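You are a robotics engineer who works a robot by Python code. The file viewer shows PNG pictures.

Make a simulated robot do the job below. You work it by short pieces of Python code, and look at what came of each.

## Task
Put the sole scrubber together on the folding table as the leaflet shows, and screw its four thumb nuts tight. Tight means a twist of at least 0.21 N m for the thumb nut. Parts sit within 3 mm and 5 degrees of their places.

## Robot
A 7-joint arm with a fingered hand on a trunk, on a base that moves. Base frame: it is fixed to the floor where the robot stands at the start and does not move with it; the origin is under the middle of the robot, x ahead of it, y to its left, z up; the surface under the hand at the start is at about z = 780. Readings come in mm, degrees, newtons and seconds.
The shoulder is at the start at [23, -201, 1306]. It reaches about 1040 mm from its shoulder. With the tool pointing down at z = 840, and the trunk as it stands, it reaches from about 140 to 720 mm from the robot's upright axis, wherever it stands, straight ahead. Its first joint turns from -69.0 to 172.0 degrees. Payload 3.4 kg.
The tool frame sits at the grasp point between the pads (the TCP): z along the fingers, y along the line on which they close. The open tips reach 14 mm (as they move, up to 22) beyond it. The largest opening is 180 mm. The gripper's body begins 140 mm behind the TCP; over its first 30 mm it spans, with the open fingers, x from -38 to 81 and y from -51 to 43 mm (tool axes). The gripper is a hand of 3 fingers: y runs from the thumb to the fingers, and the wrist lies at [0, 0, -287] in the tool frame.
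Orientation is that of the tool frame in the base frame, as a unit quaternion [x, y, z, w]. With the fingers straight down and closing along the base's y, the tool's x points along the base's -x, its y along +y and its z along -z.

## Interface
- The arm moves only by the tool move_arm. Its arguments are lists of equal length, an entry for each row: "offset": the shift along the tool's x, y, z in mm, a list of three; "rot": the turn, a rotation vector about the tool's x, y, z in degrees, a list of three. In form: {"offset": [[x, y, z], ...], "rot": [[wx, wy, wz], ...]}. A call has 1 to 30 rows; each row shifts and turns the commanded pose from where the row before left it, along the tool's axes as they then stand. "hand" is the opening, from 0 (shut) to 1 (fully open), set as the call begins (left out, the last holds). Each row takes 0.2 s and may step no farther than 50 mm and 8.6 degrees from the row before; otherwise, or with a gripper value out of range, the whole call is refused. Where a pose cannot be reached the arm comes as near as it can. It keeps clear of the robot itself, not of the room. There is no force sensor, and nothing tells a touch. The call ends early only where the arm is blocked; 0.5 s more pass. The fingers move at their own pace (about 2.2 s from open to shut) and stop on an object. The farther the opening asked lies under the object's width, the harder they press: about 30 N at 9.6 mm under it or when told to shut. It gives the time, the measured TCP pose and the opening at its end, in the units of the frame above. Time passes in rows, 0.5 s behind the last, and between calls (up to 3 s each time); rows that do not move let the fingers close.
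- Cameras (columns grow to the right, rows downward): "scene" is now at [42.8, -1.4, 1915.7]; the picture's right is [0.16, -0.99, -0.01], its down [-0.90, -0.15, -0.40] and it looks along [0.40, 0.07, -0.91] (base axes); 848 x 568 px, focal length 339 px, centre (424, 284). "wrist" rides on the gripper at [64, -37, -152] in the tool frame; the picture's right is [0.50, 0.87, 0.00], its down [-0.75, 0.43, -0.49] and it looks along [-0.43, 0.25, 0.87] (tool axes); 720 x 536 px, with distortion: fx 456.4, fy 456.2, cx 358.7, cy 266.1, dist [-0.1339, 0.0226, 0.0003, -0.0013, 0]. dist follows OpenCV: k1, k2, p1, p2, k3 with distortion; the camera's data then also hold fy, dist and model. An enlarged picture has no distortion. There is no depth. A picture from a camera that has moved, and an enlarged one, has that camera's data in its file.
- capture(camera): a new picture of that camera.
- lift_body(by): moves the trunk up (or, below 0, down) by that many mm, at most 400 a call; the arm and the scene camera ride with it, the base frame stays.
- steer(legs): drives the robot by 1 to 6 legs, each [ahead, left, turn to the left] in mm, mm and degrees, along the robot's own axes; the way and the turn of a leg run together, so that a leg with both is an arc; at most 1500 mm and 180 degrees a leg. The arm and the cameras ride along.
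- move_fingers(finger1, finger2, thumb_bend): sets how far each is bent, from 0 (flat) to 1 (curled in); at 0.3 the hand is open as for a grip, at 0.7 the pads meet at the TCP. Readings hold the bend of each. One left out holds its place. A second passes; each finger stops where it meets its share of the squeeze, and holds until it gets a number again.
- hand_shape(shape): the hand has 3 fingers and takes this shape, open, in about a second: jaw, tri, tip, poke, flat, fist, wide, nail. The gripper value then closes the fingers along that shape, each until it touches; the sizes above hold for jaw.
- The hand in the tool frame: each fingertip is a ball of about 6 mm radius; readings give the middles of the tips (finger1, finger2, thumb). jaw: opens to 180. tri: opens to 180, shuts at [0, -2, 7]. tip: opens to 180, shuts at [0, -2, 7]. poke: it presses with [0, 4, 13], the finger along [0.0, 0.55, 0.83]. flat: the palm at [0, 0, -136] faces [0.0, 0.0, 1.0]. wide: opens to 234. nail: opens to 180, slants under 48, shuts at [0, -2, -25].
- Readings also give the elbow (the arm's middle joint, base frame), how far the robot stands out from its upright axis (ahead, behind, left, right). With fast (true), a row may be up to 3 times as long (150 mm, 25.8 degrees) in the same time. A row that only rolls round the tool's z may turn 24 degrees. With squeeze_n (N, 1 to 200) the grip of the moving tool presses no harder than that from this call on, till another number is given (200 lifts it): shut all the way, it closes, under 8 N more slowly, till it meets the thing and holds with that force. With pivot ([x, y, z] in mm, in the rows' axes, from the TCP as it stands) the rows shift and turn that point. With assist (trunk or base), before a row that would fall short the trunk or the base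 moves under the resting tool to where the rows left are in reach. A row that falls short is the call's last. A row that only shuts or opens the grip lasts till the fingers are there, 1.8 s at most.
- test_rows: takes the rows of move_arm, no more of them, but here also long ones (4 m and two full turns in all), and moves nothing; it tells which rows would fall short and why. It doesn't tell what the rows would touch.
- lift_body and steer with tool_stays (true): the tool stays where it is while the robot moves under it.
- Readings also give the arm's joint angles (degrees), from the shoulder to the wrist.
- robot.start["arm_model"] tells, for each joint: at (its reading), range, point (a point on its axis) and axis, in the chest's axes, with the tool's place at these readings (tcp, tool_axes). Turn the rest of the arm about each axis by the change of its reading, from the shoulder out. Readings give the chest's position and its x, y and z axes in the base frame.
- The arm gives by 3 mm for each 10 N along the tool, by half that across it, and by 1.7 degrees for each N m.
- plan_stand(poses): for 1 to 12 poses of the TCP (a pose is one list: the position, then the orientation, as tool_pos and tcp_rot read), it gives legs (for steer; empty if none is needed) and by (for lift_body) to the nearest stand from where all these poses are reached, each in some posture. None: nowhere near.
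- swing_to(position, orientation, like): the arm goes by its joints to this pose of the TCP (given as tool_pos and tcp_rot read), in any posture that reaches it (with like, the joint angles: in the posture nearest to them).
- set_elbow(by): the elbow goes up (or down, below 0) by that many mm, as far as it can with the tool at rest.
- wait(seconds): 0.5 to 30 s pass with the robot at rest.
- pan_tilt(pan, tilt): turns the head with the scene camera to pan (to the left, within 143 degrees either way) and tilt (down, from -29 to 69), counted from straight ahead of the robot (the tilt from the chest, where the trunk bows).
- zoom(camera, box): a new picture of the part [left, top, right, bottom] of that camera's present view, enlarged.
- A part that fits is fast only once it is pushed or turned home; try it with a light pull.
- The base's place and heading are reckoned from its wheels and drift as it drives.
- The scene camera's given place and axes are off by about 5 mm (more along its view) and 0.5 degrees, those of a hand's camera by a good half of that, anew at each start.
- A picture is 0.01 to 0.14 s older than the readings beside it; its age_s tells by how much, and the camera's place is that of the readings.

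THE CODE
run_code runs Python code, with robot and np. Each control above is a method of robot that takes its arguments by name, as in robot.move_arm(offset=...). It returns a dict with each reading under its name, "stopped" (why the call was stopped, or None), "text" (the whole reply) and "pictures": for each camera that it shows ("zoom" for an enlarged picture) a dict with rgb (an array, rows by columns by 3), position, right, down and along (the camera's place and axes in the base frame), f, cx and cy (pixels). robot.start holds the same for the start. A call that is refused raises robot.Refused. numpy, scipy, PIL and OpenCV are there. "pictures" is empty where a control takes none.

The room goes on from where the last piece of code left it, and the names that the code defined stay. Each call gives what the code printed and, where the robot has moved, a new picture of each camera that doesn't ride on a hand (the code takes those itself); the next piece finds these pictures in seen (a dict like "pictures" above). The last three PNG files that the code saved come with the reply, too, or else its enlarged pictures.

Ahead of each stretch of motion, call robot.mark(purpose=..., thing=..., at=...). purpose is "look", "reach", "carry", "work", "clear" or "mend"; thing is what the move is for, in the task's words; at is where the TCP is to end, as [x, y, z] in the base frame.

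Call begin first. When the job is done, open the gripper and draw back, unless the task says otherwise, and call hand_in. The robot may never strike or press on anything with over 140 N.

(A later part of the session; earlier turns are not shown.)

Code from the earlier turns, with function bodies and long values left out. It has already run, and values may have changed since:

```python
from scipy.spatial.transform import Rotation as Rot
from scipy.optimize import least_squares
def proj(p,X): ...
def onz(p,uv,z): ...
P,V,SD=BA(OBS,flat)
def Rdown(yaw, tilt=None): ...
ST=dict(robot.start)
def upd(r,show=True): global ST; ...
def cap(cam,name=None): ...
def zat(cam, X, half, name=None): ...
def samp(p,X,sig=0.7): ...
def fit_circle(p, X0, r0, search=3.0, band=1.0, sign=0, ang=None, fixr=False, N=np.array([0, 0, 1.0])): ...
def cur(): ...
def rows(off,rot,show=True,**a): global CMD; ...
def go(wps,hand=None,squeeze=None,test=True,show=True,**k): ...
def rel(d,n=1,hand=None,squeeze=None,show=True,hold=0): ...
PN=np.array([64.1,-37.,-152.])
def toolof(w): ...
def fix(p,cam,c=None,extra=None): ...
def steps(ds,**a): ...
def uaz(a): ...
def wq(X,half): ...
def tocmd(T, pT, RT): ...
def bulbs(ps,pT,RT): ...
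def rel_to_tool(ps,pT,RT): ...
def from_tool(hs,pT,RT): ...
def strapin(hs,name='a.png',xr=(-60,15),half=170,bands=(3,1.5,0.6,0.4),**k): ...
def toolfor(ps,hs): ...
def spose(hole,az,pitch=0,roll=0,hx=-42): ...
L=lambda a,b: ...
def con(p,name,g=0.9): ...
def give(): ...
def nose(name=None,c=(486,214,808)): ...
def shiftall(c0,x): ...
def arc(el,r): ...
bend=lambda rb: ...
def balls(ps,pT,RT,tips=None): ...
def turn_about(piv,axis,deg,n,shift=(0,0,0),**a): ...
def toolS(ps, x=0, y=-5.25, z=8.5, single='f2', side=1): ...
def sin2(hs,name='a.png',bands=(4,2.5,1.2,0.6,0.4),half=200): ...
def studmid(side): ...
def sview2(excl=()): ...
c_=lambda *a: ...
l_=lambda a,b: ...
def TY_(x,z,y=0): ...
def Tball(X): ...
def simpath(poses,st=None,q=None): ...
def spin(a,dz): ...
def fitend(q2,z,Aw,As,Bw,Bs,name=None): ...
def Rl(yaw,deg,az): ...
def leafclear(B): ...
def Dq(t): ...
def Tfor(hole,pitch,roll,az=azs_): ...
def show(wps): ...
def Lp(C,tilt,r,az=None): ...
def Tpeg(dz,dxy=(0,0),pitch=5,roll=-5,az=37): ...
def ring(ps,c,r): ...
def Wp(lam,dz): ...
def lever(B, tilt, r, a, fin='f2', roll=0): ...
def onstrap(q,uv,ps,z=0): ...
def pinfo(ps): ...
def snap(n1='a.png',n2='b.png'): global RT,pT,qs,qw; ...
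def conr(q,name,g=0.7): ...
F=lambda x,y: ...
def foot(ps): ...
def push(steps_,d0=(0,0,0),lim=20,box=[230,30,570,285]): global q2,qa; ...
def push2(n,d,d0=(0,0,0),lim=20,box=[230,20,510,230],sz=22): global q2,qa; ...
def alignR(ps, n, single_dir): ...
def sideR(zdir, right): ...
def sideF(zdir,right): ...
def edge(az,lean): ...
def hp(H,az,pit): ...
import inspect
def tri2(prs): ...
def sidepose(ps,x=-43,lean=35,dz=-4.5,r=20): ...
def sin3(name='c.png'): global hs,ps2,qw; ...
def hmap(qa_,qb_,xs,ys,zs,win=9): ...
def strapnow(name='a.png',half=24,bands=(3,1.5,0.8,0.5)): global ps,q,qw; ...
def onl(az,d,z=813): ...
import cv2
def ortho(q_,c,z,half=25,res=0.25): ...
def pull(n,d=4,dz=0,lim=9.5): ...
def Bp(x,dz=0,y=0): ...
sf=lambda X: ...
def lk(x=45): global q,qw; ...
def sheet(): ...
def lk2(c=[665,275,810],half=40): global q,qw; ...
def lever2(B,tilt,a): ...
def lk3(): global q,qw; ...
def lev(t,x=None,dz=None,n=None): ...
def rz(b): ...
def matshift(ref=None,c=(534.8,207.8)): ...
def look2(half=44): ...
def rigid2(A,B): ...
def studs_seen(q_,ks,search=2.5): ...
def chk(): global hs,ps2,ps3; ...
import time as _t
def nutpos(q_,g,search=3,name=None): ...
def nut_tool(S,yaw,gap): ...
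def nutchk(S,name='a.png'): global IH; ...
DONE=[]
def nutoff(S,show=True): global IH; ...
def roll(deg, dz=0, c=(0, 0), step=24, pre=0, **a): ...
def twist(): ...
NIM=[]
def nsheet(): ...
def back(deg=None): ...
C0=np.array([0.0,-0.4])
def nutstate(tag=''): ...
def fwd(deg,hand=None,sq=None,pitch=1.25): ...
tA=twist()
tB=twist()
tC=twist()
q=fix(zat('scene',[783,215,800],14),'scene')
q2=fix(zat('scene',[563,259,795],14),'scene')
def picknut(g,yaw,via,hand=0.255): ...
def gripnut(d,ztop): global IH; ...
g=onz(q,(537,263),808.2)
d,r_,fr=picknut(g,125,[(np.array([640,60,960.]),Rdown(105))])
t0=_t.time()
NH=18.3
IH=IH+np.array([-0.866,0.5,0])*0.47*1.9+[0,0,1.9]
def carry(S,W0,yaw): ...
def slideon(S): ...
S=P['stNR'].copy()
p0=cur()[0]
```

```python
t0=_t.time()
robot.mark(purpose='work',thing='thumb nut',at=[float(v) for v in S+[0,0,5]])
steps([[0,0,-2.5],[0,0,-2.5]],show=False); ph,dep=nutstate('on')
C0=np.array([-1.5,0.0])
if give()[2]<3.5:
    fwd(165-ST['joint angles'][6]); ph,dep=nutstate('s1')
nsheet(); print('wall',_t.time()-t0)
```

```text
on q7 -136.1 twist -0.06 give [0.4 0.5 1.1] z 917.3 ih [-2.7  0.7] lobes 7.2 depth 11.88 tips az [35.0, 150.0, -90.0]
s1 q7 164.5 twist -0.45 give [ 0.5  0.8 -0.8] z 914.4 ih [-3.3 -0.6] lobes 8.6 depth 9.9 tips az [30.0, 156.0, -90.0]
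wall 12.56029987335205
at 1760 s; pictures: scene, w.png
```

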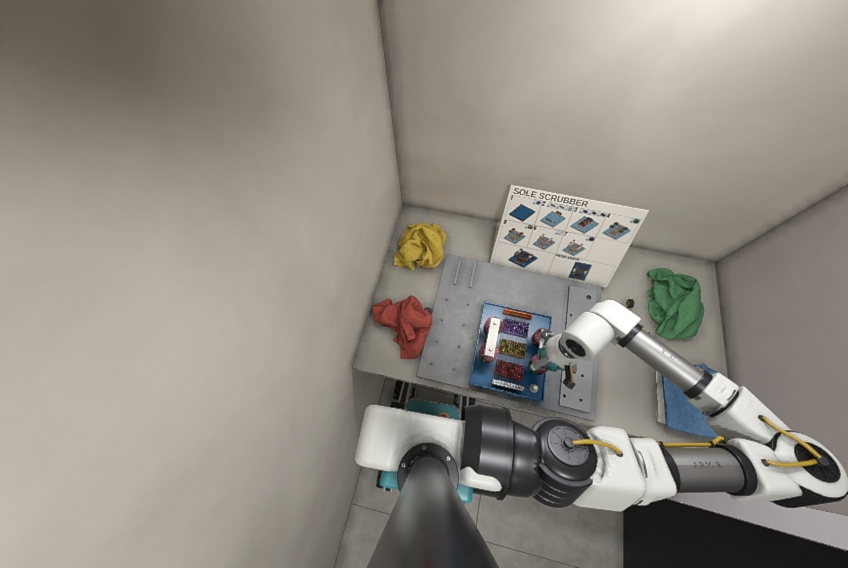

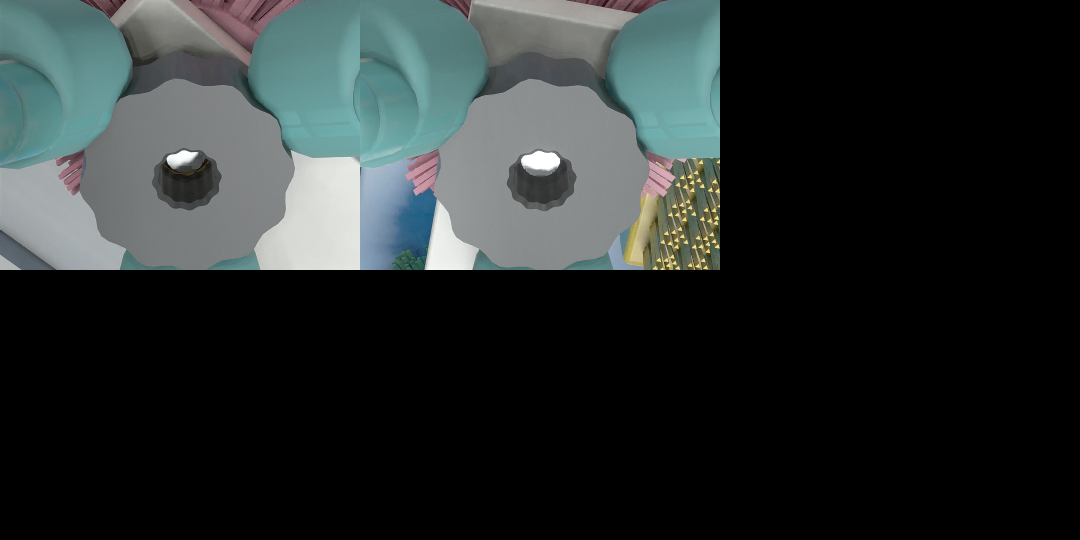

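```python
t0=_t.time()
def nutstate(tag=''):
    global NXY
    pT,RT=np.array(ST['tool_pos']),Rot.from_quat(ST['tcp_rot'])
    zw=robot.zoom(camera='wrist',box=[295,172,435,276])['pictures']['zoom']; q_=fix(zw,'wrist'); pT=np.array(zw['position'])-RT.apply(PN)
    zt=float(np.clip(cur()[0][2]-(908.4+nutstate.dep),-3,3)); g=pT+RT.apply([-0.5,-0.5,zt])
    c,r_,e,fr=fit_circle(q_,g,4.95,3.6,band=0.8)
    a=np.linspace(0,2*np.pi,144,endpoint=False); U=RT.apply(np.stack([np.cos(a),np.sin(a),0*a],1)); q_['_f']=q_['rgb'].astype(np.float32)
    I=sum(samp(q_,c+U*(r_+d)).sum(1) for d in (-0.15,0,0.15)); ph=np.degrees(np.angle(np.sum((I-I.mean())*np.exp(12j*a))))/12
    u=RT.apply([0.866,-0.5,0]); v=c-np.array(q_['position']); tn=np.hypot(*v[:2])/abs(v[2])
    ss=np.arange(-4.4,4.4,0.05); pr=samp(q_,c+ss[:,None]*u).sum(1); G=pr[4:]-pr[:-4]; e_=ss[2:-2][G.argmax()]; dep=(e_+2.95)/tn
    NXY=RT.inv().apply(c-pT)[:2]; nutstate.dep=float(np.clip(dep,3.9,9.5))
    print(tag,'q7',ST['joint angles'][6],'twist',round(twist(),2),'give',give().round(1),'cmd z',cur()[0][2].round(1),'ih',NXY.round(1),'r',round(r_,2),round(fr,2),'lobes',round(ph,1),'depth',round(dep,2),'az',[round(float(np.degrees(np.arctan2(t[1],t[0]))),0) for t in ST['fingertips']])
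    NIM.append(np.clip(255*(zw['rgb'][::2,::2]/255.)**0.6,0,255).astype(np.uint8)); return ph,dep
def rewind(dep):
    # open, wind back, and centre the hand on the nut with the TCP 0.5 mm over its top
    global C0
    p,R=cur(); deg=ST['joint angles'][6]+165; n=int(np.ceil(deg/24)); X=p+R.apply([NXY[0],NXY[1],0]); X[2]=908.4+dep+0.7; off=[[0,0,0]]; rot=[[0,0,0]]; Cn=np.array([0,-0.6,0])
    for i in range(1,n+1):
        s=i/n; R2=cur()[1]*Rot.from_euler('z',-deg*s,degrees=True); cc=np.array([NXY[0],NXY[1],0])*(1-s)+Cn*s; p2=X-R2.apply(cc); p2[2]=cur()[0][2]*(1-s)+X[2]*s
        off.append(R.inv().apply(p2-p)); rot.append([0,0,-deg/n]); p,R=p2,R2
    rows(off,rot,False,hand=0.26,fast=True); C0=Cn[:2]
nutstate.dep=8.3; ph,dep=nutstate('now')
def screw(dep):
    for k in range(6):
        rem=(dep-4.1)/1.25*360
        if rem<340: break
        rewind(dep); fwd(330,0.08,15); ph,dep=nutstate('stroke')
        if twist()<-0.7: return dep
    return dep
dep=screw(min(dep,9)); nsheet(); print('wall', _t.time()-t0)
```

```text
now q7 164.5 twist -0.45 give [ 0.5  0.8 -0.8] cmd z 915.2 ih [-2.4 -1.1] r 4.89 0.9 lobes 8.1 depth 9.89 az [30.0, 156.0, -90.0]
stroke q7 163.9 twist -0.23 give [ 0.7 -0.1 -2.6] cmd z 917.0 ih [1.5 0.1] r 4.86 0.93 lobes 7.3 depth 7.77 az [32.0, 153.0, -90.0]
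stroke q7 165.1 twist -0.16 give [-1.6 -0.7 -2.5] cmd z 915.7 ih [-1.1 -0.9] r 4.85 0.9 lobes 6.2 depth 5.79 az [29.0, 151.0, -90.0]
stroke q7 164.5 twist -0.53 give [ 0.5  0.2 -3. ] cmd z 913.7 ih [-1.2  0.9] r 4.91 0.86 lobes 8.0 depth 4.15 az [30.0, 152.0, -91.0]
wall 52.135486125946045
at 1787 s; pictures: scene, w.png
```

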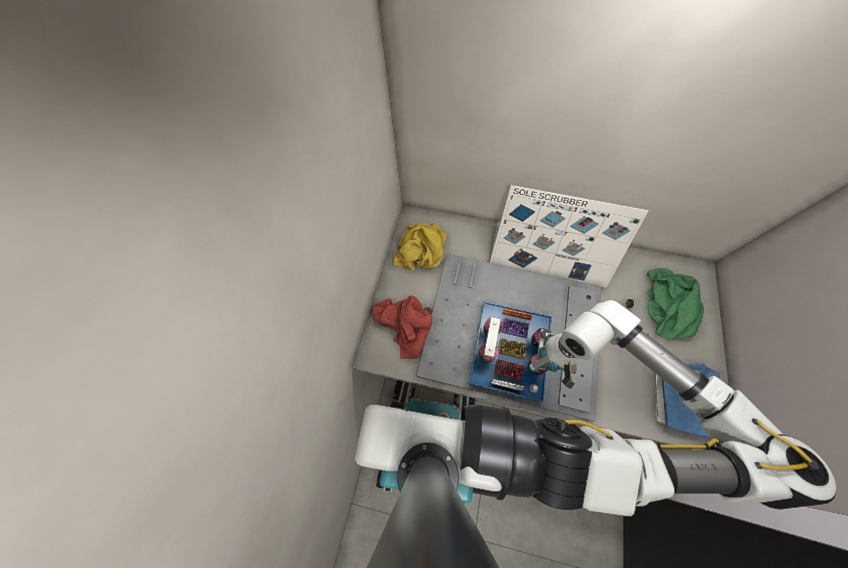

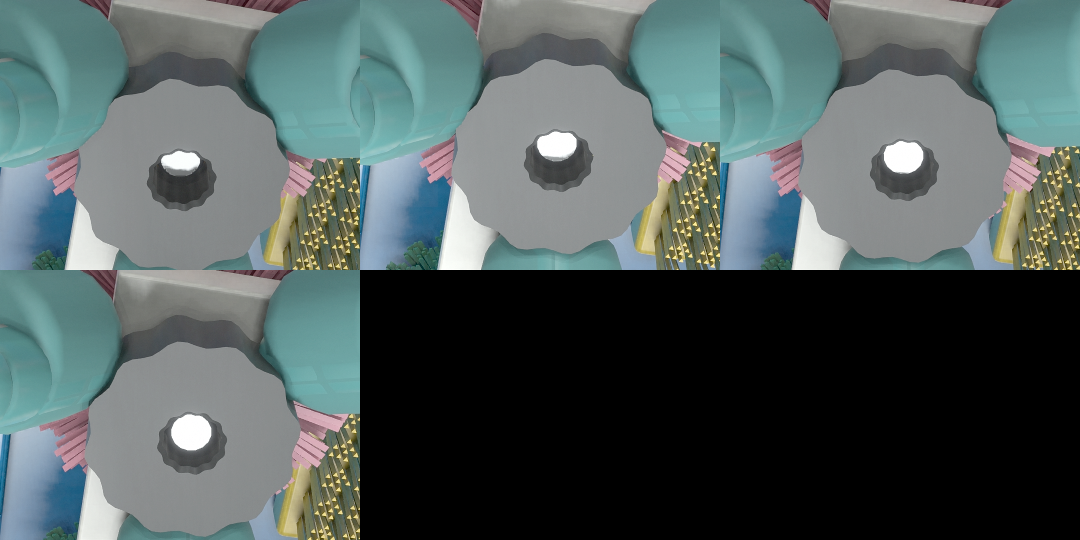

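```python
t0=_t.time()
def rewind2(deg):
    global C0
    roll(-deg,0,C0,pre=1,hand=0.26); return twist()
def tighten(maxn=8,first=30,stepd=20,lim=-0.85):
    roll(first,0,C0,pre=2,hand=0.06,squeeze_n=18); nutstate('t')
    for k in range(maxn):
        if twist()<lim or ST['joint angles'][6]+stepd>168: break
        roll(stepd,0,C0); nutstate('t')
C0=np.array([-0.5,0.0]); print('free',rewind2(168),give())
tighten(); nsheet(); print('wall',_t.time()-t0)
```

```text
free -0.25883317708600795 [ 0.55  0.63 -2.04]
t q7 26.5 twist -0.19 give [-0.8  0.8 -2.4] cmd z 913.7 ih [-1.5  0.2] r 4.92 0.88 lobes -13.8 depth 4.14 az [47.0, 130.0, -93.0]
t q7 46.3 twist -0.52 give [-0.9  0.9 -2.5] cmd z 913.7 ih [-1.3  0.2] r 4.91 0.83 lobes -14.0 depth 4.15 az [47.0, 127.0, -93.0]
t q7 66.6 twist -0.19 give [-0.9  1.1 -2.5] cmd z 913.7 ih [-1.  -0.2] r 4.87 0.85 lobes -13.6 depth 4.09 az [47.0, 127.0, -93.0]
t q7 86.7 twist -0.32 give [-1.2  0.7 -2.8] cmd z 913.7 ih [-1.3  0.3] r 4.87 0.86 lobes -12.5 depth 4.09 az [47.0, 131.0, -93.0]
t q7 106.6 twist -0.37 give [-1.   1.  -2.8] cmd z 913.7 ih [-1.8 -0.3] r 4.87 0.88 lobes -12.5 depth 3.9 az [47.0, 131.0, -93.0]
t q7 126.4 twist -0.34 give [-0.9  2.2 -3.7] cmd z 913.7 ih [-1.4 -0. ] r 4.9 0.81 lobes -13.0 depth 3.92 az [47.0, 131.0, -88.0]
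t q7 146.2 twist -0.72 give [-0.7  2.3 -3.7] cmd z 913.7 ih [-1.7 -0.8] r 4.9 0.81 lobes -13.3 depth 3.9 az [43.0, 131.0, -91.0]
t q7 166.1 twist -0.67 give [-0.1  0.5 -2.1] cmd z 913.7 ih [-1.3 -0.5] r 4.89 0.79 lobes 14.6 depth 3.89 az [38.0, 131.0, -91.0]
wall 40.285640239715576
at 1798 s; pictures: scene, w.png
```

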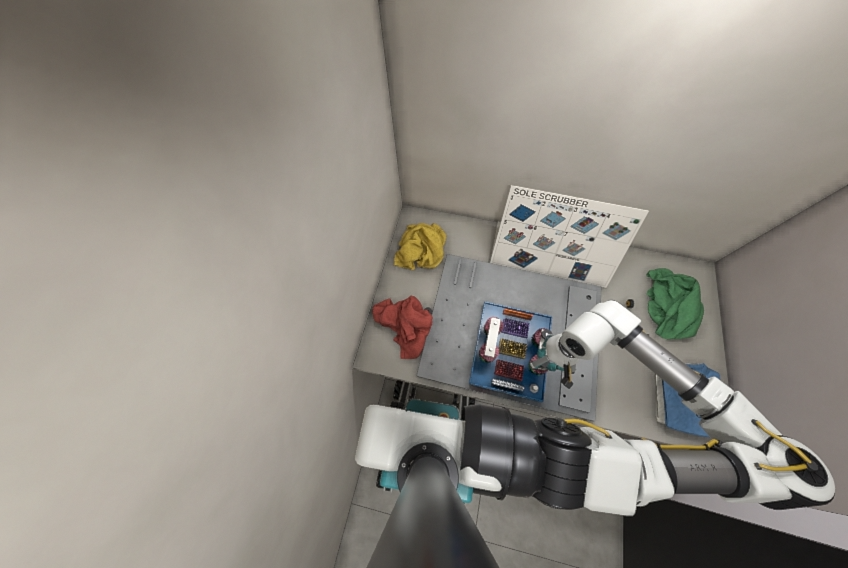

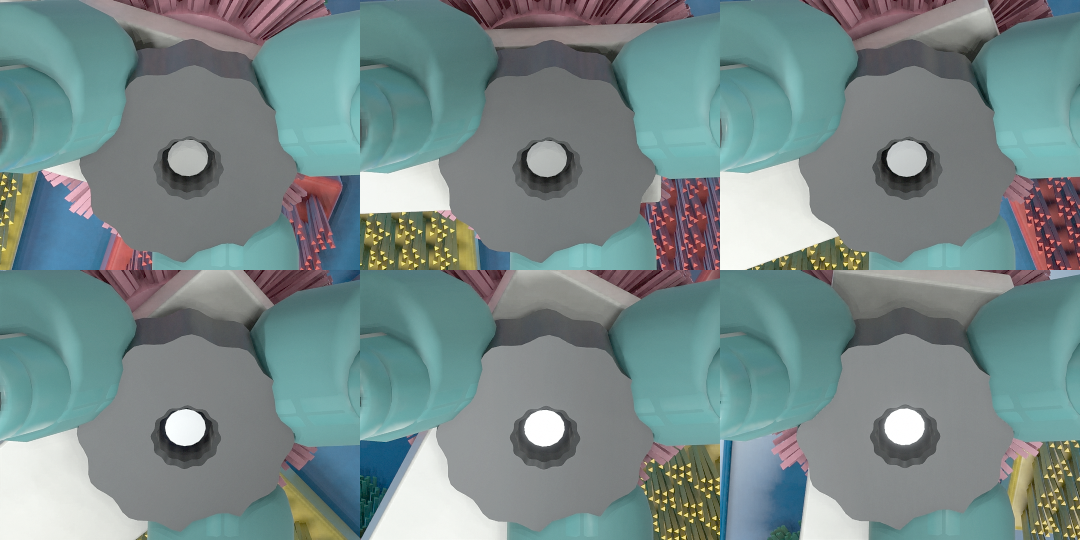

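```python
t0=_t.time()
tf_=rewind2(110); print('free',tf_,give())
def tighten(maxn=6,first=24,stepd=14,lim=-0.9):
    roll(first,0,C0,pre=2,hand=0.08,squeeze_n=15); nutstate('t')
    for k in range(maxn):
        if twist()<lim or ST['joint angles'][6]+stepd>168: break
        roll(stepd,0,C0); nutstate('t')
tighten(4); tB=twist(); nsheet(); print('wall',_t.time()-t0)
```

```text
free -0.2198365797796446 [ 0.61  0.52 -2.84]
t q7 80.0 twist -0.83 give [ 0.1 -0.5 -2.7] cmd z 913.7 ih [0.1 0.7] r 4.8 0.81 lobes 14.0 depth 4.0 az [21.0, 132.0, -90.0]
t q7 94.1 twist -0.63 give [-0.3 -1.  -2.7] cmd z 913.7 ih [-1.7  0.3] r 4.83 0.86 lobes -13.2 depth 3.98 az [25.0, 141.0, -90.0]
t q7 107.9 twist -0.7 give [-0.2  0.2 -2.4] cmd z 913.7 ih [-0.8 -0.2] r 4.82 0.85 lobes -12.0 depth 3.89 az [33.0, 143.0, -90.0]
t q7 121.6 twist -1.09 give [-0.2  0.6 -2.6] cmd z 913.7 ih [-1.4 -0.2] r 4.84 0.83 lobes -13.5 depth 3.9 az [30.0, 143.0, -90.0]
wall 19.523324012756348
at 1805 s; pictures: scene, w.png
```

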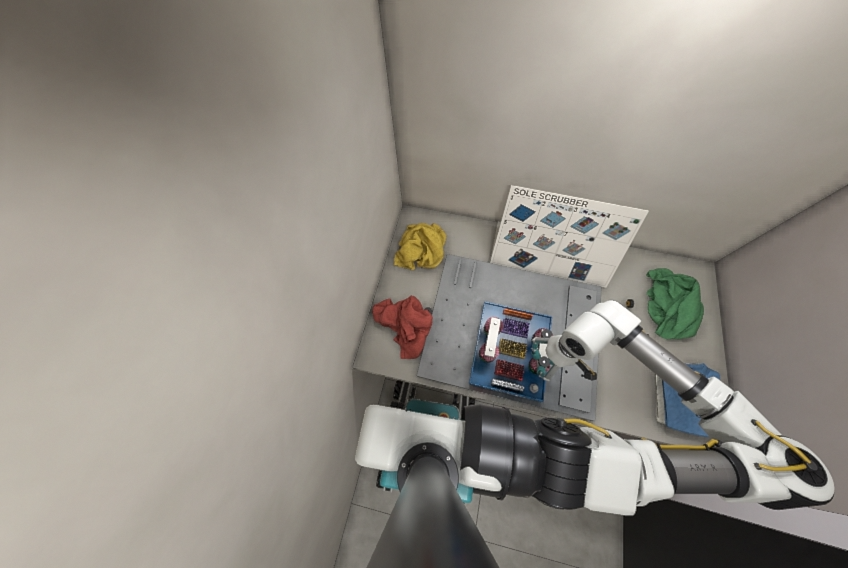

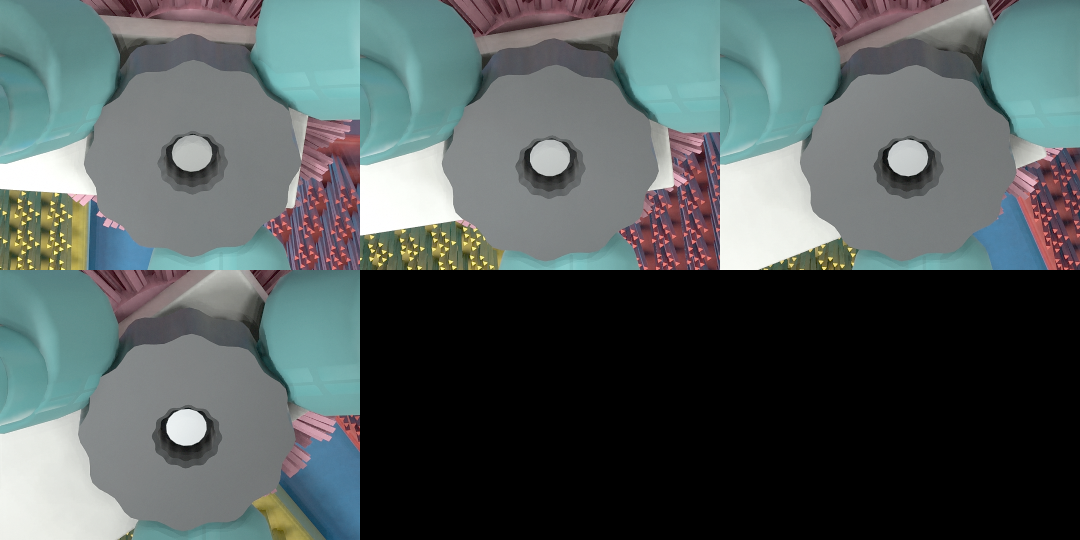

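```python
t0=_t.time(); DONE.append('stNR')
robot.mark(purpose='clear',thing='thumb nut',at=[421,-107,955])
rel([0,0,0],2,hand=0.3,show=False); print('free',twist(),tB)
q3=fix(zat('scene',[692,-417,790],10),'scene')
robot.mark(purpose='reach',thing='thumb nut',at=[692,-400,812])
W=[(cur()[0]+[0,0,50],cur()[1]),(np.array([600,-300,940.]),Rdown(5)),(np.array([692,-398,845.]),Rdown(0))]
simpath(W); go(W,v=40,w=8,blend=25,hand=0.44)
qw,pT,RT=wq([692,-414,790],110); con(qw,'b.png',0.6); q=fix(zat('scene',[692,-417,790],12),'scene'); con(q,'a.png',0.6); con(q3,'c.png',0.6); print('wall',_t.time()-t0)
```

```text
free -0.5085227648665204 -1.0923237963380976
[ 422. -107.  964.] (16.4, [0.0, 0.0, 0.0]) [ 26.  89. -34. 137. -97.  85. 121.] 0.2 {'right': (242, 'elbow'), 'left': (524, 'wrist'), 'far': (433, 'wrist'), 'table': (301, 'hand')}
[ 600. -300.  940.] (5.0, [0.0, 0.0, 0.0]) [  33.   77.  -31.   90. -101.   91.   92.] 0.0 {'right': (258, 'elbow'), 'left': (548, 'upper'), 'far': (283, 'wrist'), 'table': (277, 'hand')}
[ 692. -398.  845.] (-0.0, [0.0, 0.0, 0.0]) [  45.   59.  -35.   52. -115.   87.   73.] 0.2 {'right': (235, 'wrist'), 'left': (532, 'upper'), 'far': (197, 'wrist'), 'table': (182, 'hand')}
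t 1810.5 stop None pos [693.3, -397.2, 843.4] yaw/tilt (0.34, [-0.0, 0.34, 0.0]) gap 78.7 bend [0.53, 0.53, 0.53] 
  tips [[39.5, 22.5, 8.0], [-38.5, 22.6, 7.1], [-0.2, -45.9, 7.3]] 
  q [46.4, 60.0, -38.4, 52.8, -113.4, 86.3, 73.8] elb [342.7, -331.2, 1172.8] base [146.3, 194.8, 0.2] chest [153.9, 185.3, 1300.8]
  cmd [ 692. -398.  845.] (-0.0, [0.0, 0.0, 0.0]) meas-cmd [ 1.3  0.8 -1.6] [0.   0.34 0.34]
wall 13.327866077423096
at 1811 s; pictures: scene, b.png, a.png, c.png
```

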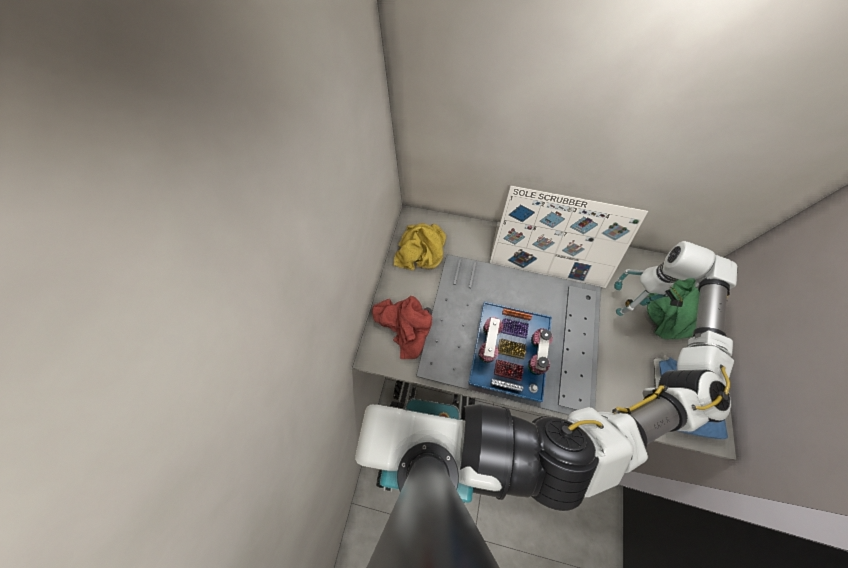

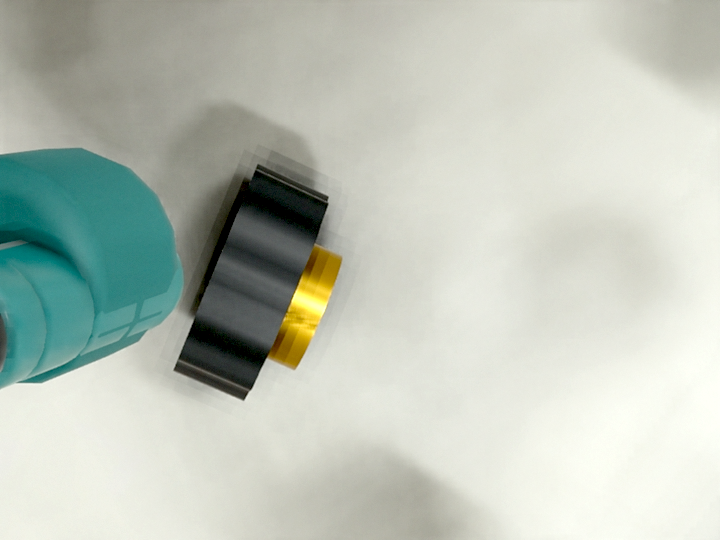

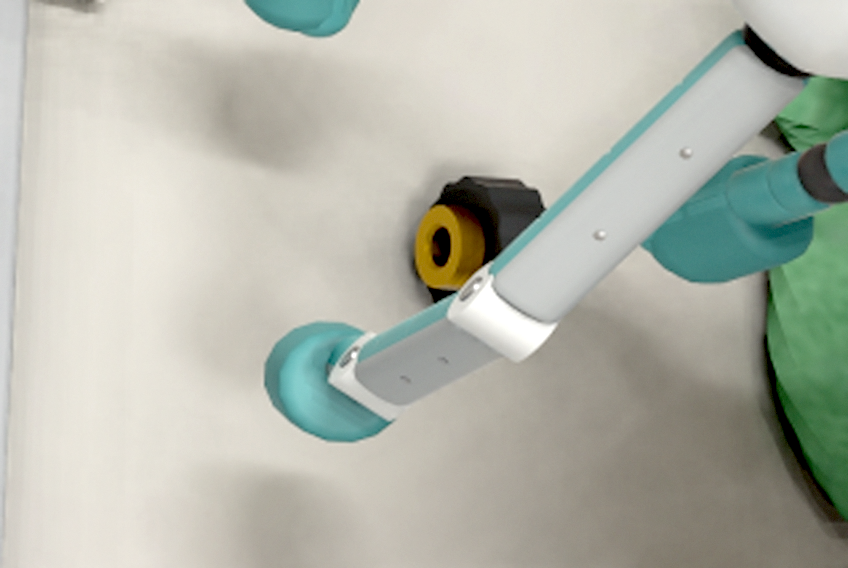

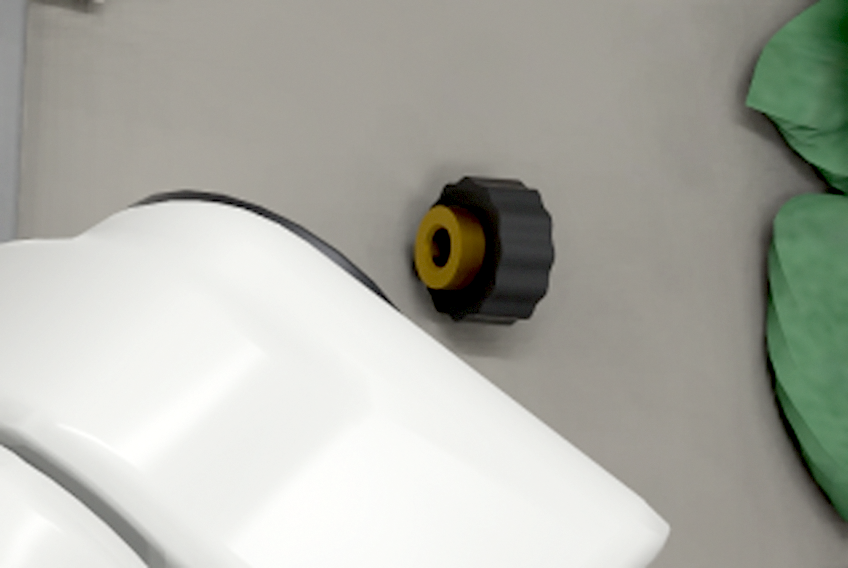

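```python
t0=_t.time()
A1,A2,B1,B2=[onz(qw,uv,792) for uv in [(328,200),(246,399),(258,165),(174,370)]]
Cf=(A1+A2)/2; Co=(B1+B2)/2; e=(A1-A2)+(B1-B2); e/=np.linalg.norm(e); nax=np.cross(e,[0,0,1]); nax*=np.sign(nax@(Cf-Co))
az=np.degrees(np.arctan2(nax[1],nax[0])); print(Cf,Co,az,(Cf-Co)@nax,np.linalg.norm(A1-A2))
yaw=az-90; tg=Cf+nax*17; tg[2]=810.5; dcor=cur()[0]-pT; tg[:2]+=dcor[:2]; print(tg)
robot.mark(purpose='work',thing='thumb nut tipped onto its collar',at=[float(v) for v in tg])
go([(tg+[0,0,18],Rdown(yaw)),(tg,Rdown(yaw))],v=16,w=6,blend=8,show=False)
qw,pT,RT=wq(tg+[0,0,-20],130); con(qw,'a.png',0.6)
r=robot.move_fingers(thumb_bend=0.615); upd(r,True)
qw,pT,RT=wq(tg+[0,0,-15],130); con(qw,'b.png',0.6); print('wall',_t.time()-t0)
```

```text
[ 700.43 -422.14  792.  ] [ 701.32 -433.26  792.  ] 95.33409565133057 11.1507544370461 33.09037549857028
[ 698.46 -406.46  810.5 ]
t 1812.8 stop None pos [700.7, -405.1, 809.7] yaw/tilt (5.62, [-0.23, 0.1, 0.0]) gap 48.9 bend [0.53, 0.53, 0.61] 
  tips [[39.5, 22.5, 8.0], [-38.5, 22.6, 7.1], [-0.4, -27.0, 7.3]] 
  q [46.7, 57.1, -39.4, 46.5, -114.5, 82.6, 65.6] elb [356.0, -318.5, 1161.0] base [146.3, 194.8, 0.2] chest [154.0, 185.3, 1300.8]
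wall 8.413197755813599
at 1813 s; pictures: scene, a.png, b.png
```

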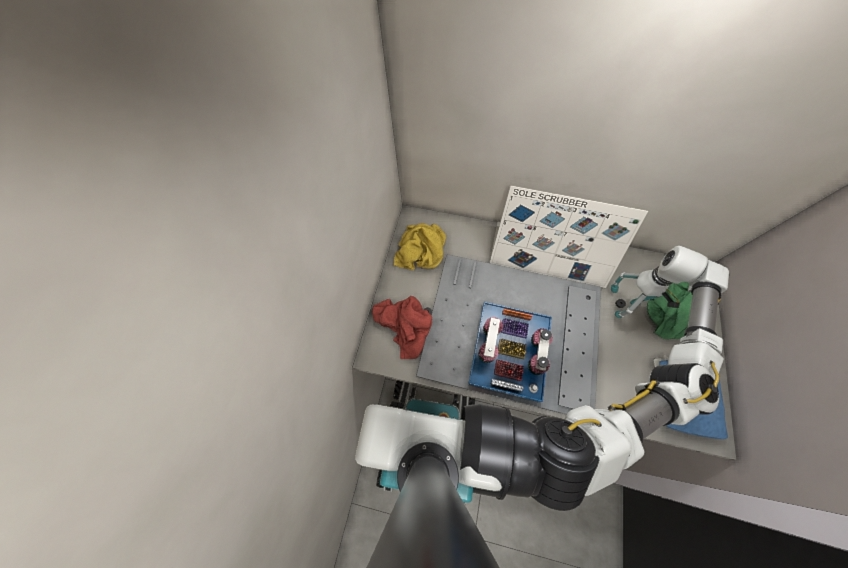

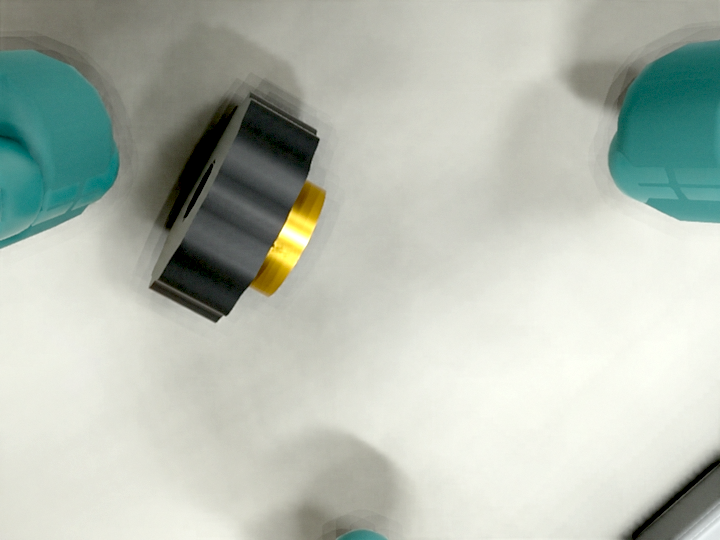

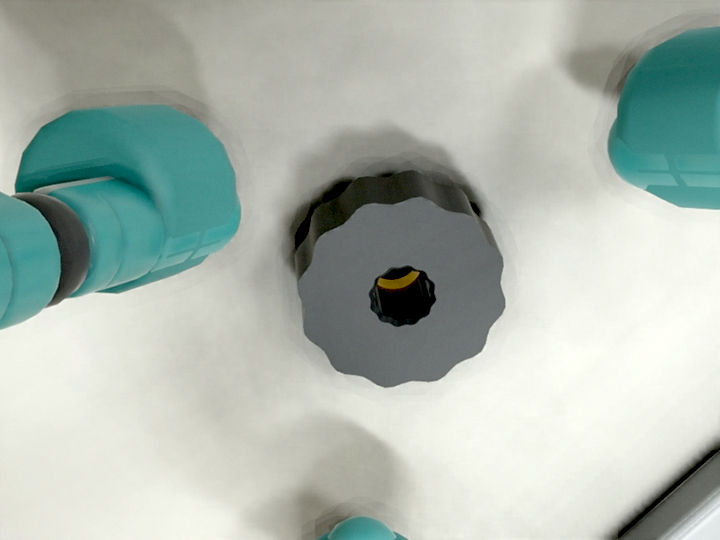

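```python
t0=_t.time()
g=onz(qw,(402,295),795); c,r_,fr=nutpos(qw,g,3); d=c-pT; print(c,r_,fr,d)
robot.mark(purpose='reach',thing='thumb nut',at=[float(v) for v in c])
dz=796.6-cur()[0][2]
steps([[d[0],d[1],-3],[0,0,(dz+3)/2],[0,0,(dz+3)/2]],hand=0.27,show=False); gv=give()
rel([0,0,0],2,hand=0.08,squeeze=15,show=False); print(gv,give(),ST['bend'])
def inh(z):
    global IH
    pT,RT=np.array(ST['tool_pos']),Rot.from_quat(ST['tcp_rot']); qw,pT,RT=wq(pT,90); c,r_,fr=nutpos(qw,pT+RT.apply([0,-0.5,z]),3.5,'b.png'); IH=RT.inv().apply(c-pT); print(round(r_,2),round(fr,2),'in hand',IH.round(2)); return fr
fr=inh(1.0)
S=P['stFL'].copy(); p0=cur()[0]
W0=[(p0+[0,0,45],Rdown(15)),(np.array([660,-310,950.]),Rdown(90)),(np.array([590,-130,985.]),Rdown(170)),(np.array([535,10,975.]),Rdown(245))]
simpath(W0+[nut_tool(S,285,3)])
print('wall',_t.time()-t0)
```

```text
[ 697.73 -398.82  795.  ] 4.9196348072151 1.0 [ -1.72   6.23 -14.73]
[ 1.37  1.63 -1.9 ] [ 1.37  1.43 -1.8 ] [0.65, 0.65, 0.63]
4.99 0.97 in hand [-0.72  0.66  1.  ]
[ 697. -400.  842.] (15.0, [0.0, 0.0, 0.0]) [  48.   59.  -40.   49. -113.   85.   57.] 0.1 {'right': (233, 'wrist'), 'left': (533, 'upper'), 'far': (192, 'wrist'), 'table': (179, 'hand')}
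[ 660. -310.  950.] (90.0, [0.0, 0.0, 0.0]) [  49.   69.  -42.   78. -105.   95.    2.] 0.1 {'right': (282, 'elbow'), 'left': (543, 'upper'), 'far': (214, 'cam'), 'table': (287, 'hand')}
[ 590. -130.  985.] (170.0, [0.0, 0.0, 0.0]) [  51.   68.  -46.  108. -101.  101.  -46.] 0.1 {'right': (288, 'elbow'), 'left': (528, 'cam'), 'far': (265, 'cam'), 'table': (322, 'hand')}
[535.  10. 975.] (-115.0, [0.0, 0.0, 0.0]) [  56.   54.  -54.  121. -104.  105.  -96.] 0.1 {'right': (344, 'elbow'), 'left': (343, 'cam'), 'far': (320, 'wrist'), 'table': (312, 'hand')}
[516.  43. 931.] (-75.0, [0.0, 0.0, 0.0]) [  55.   51.  -61.  123. -109.  101. -130.] 0.2 {'right': (360, 'elbow'), 'left': (339, 'cam'), 'far': (338, 'wrist'), 'table': (268, 'hand')}
wall 5.336822748184204
at 1816 s; pictures: scene, b.png
```

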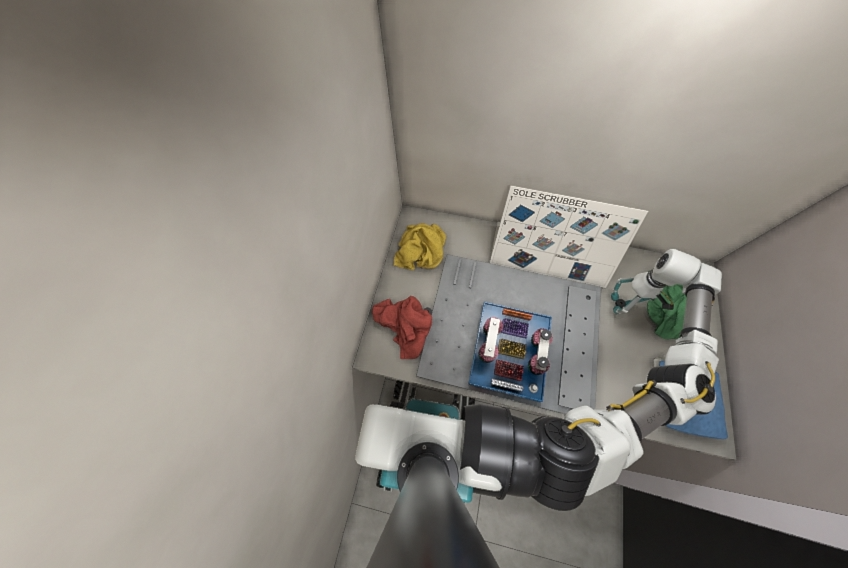

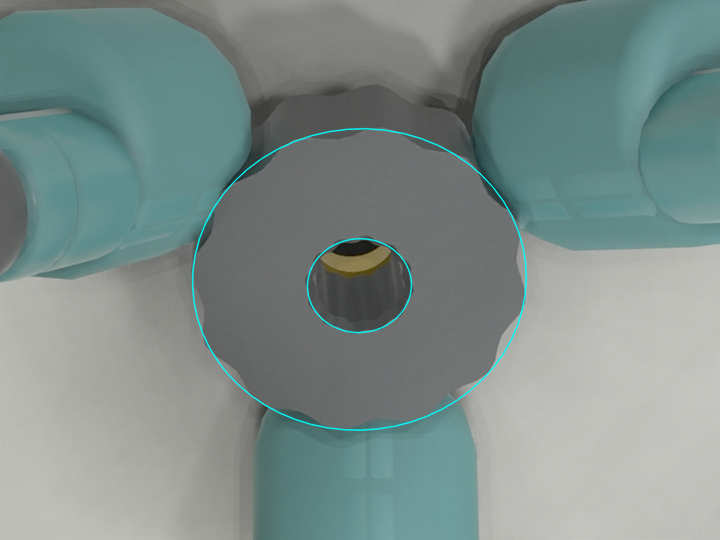

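```python
t0=_t.time(); fr=inh(0.2)
W0[-1]=(W0[-1][0],Rdown(255))
carry(S,W0,305); o=slideon(S); print('wall',_t.time()-t0)
```

```text
4.96 0.97 in hand [-0.38  0.43  0.2 ]
[59.2, 51.5, -65.7, 123.2, -107.1, 99.2, -148.6]
w99 ['h4'] [-0.54  0.01 -0.37  0.01  0.09 -0.01] maxres 0.0
IH [-0.59 -1.81  0.19] 5.05 1.0 raw [-1.63 -1.23 18.03] reg [-2.1  -1.89 18.36] give [-1.1  0.1 -0.4]
w100 ['h4'] [ 0.03 -0.53  0.12 -0.05 -0.01 -0.04] maxres 0.0
IH [-0.98 -1.64  0.19] 5.05 1.0 raw [ 0.13  0.68 20.23] reg [-0.36  0.98 19.86] give [ 0.6  0.9 -2.9]
w101 ['h4'] [ 0.16 -0.3   0.18 -0.03 -0.03 -0.02] maxres 0.0
IH [-1.   -1.98  0.19] 5.05 1.0 raw [ 0.46  0.16 13.23] reg [ 0.31  0.51 12.92] give [ 0.2  2.  -2.5]
wall 43.67078232765198
at 1827 s; pictures: scene, b.png, a.png
```

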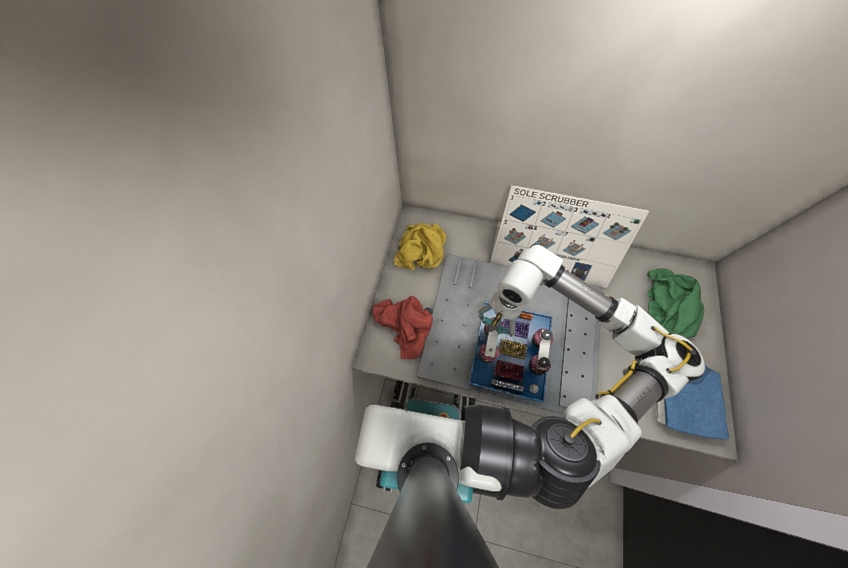

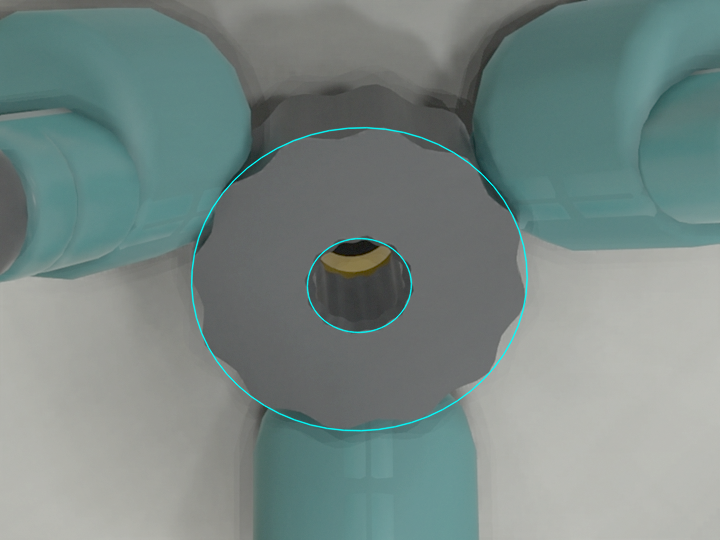

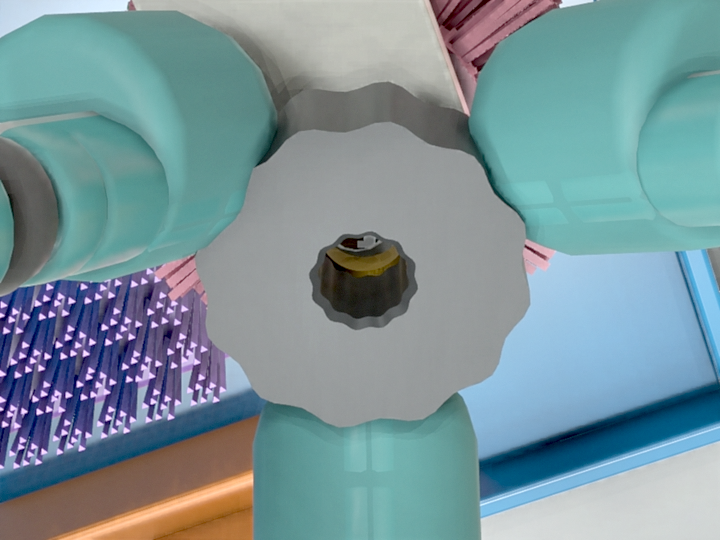

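```python
t0=_t.time()
src=inspect.getsource(rewind).replace('908.4+dep+0.7','908.4+dep+2.2'); exec(src)
def screw(dep):
    for k in range(6):
        if dep<4.6: break
        rewind(dep); fwd(330,0.08,15,pitch=2.0); ph,dep=nutstate('stroke')
        if twist()<-0.8: return dep
    return dep
robot.mark(purpose='work',thing='thumb nut',at=[float(v) for v in S+[0,0,5]])
steps([[0,0,-2.5],[0,0,-2.7]],show=False); C0=IH[:2].copy()
fwd(165-ST['joint angles'][6],pitch=2.0); nutstate.dep=9; ph,dep=nutstate('s1')
if dep<10.6: dep=screw(dep)
nsheet(); print('wall', _t.time()-t0)
```

```text
s1 q7 162.2 twist -0.28 give [ 0.1  1.3 -2.2] cmd z 916.9 ih [-1.3 -2.2] r 4.92 0.93 lobes -1.3 depth 8.67 az [27.0, 159.0, -90.0]
stroke q7 165.4 twist 0.37 give [-0.9  2.6 -2. ] cmd z 917.4 ih [-0.3 -0.5] r 4.87 0.89 lobes -4.2 depth 6.48 az [31.0, 149.0, -91.0]
stroke q7 164.2 twist -0.04 give [ 0.1  0.1 -0.2] cmd z 915.2 ih [1.7 0. ] r 4.87 0.86 lobes -11.5 depth 5.33 az [27.0, 150.0, -91.0]
stroke q7 165.8 twist -0.14 give [-1.1  0.  -1.4] cmd z 914.1 ih [-1.3 -0.6] r 4.85 0.86 lobes -11.5 depth 4.21 az [25.0, 153.0, -92.0]
wall 62.547958850860596
at 1858 s; pictures: scene, w.png
```

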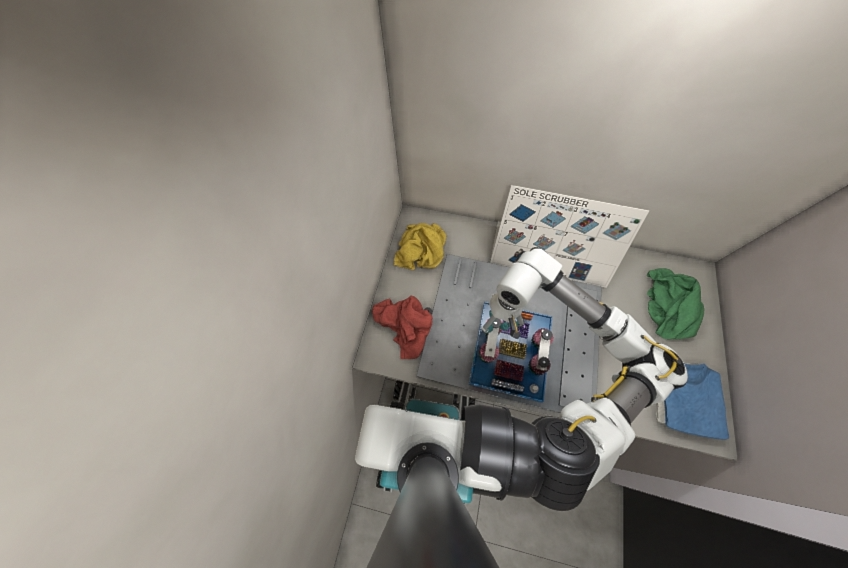

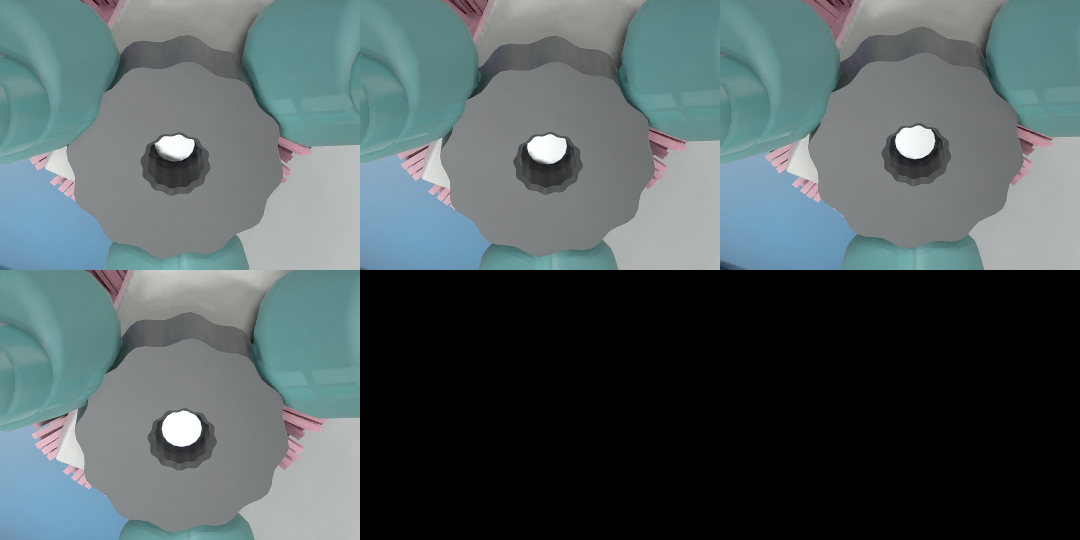

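```python
t0=_t.time()
def camtwist(wa,wb):
    qa_=fix(wa,'wrist'); ga=cv2.cvtColor(wa['rgb'],cv2.COLOR_RGB2GRAY); gb=cv2.cvtColor(wb['rgb'],cv2.COLOR_RGB2GRAY)
    f=wa['rgb'].astype(int); m=np.full(ga.shape,255,np.uint8); m[200:,60:200]=0; m[200:,530:680]=0; m[150:290,80:650]=0; m[250:,325:410]=0
    pa=cv2.goodFeaturesToTrack(ga,500,0.01,7,mask=m); pb,st,er=cv2.calcOpticalFlowPyrLK(ga,gb,pa,None,winSize=(15,15)); ok=st.ravel()==1; pa,pb=pa[ok,0],pb[ok,0]
    X=np.array([onz(qa_,u,815) for u in pa]); good=np.isfinite(X).all(1)&(np.linalg.norm(X-qa_['position'],axis=1)<700); X,pa,pb=X[good],pa[good],pb[good]
    pT,RT=toolof(wa); u0=proj(qa_,X)
    res=lambda x:((proj(qa_,Rot.from_rotvec(np.radians(x[:3])).inv().apply(X-pT-x[3:])+pT)-u0)-(pb-pa)).ravel()
    so=least_squares(res,np.zeros(6),loss='cauchy',f_scale=0.2); return float(RT.inv().apply(so.x[:3])[2]),len(X),float(np.median(abs(so.fun)))
rewind(4.2); fwd(165,0.08,15,pitch=0.7); nutstate('t')
for k in range(3):
    roll(24,0,C0); nutstate('t')
    if twist()<-0.8: break
wa=cap('wrist'); tB=twist(); rel([0,0,0],2,hand=0.26,show=False); wb=cap('wrist'); ct=camtwist(wa,wb)
print('readings',(twist()-tB)/1.7,'camera',ct,ct[0]/1.7); nsheet(); print('wall',_t.time()-t0)
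```

```text
t q7 3.2 twist -0.16 give [-0.4  2.  -0.1] cmd z 914.5 ih [-0.3  0. ] r 4.8 0.86 lobes 13.0 depth 4.02 az [21.0, 145.0, -90.0]
t q7 26.6 twist -0.5 give [-0.3  1.4 -0.1] cmd z 914.5 ih [-0.6 -0.2] r 4.8 0.83 lobes 13.9 depth 4.02 az [21.0, 149.0, -90.0]
t q7 49.7 twist -0.91 give [-0.2  1.4 -0.2] cmd z 914.5 ih [-0.4  0.4] r 4.78 0.86 lobes 11.4 depth 3.94 az [21.0, 145.0, -90.0]
readings 0.48538461883711426 camera (1.0261907144556552, 474, 0.24955562883521054) 0.6036415967386207
wall 22.71025323867798
at 1868 s; pictures: scene, w.png
```

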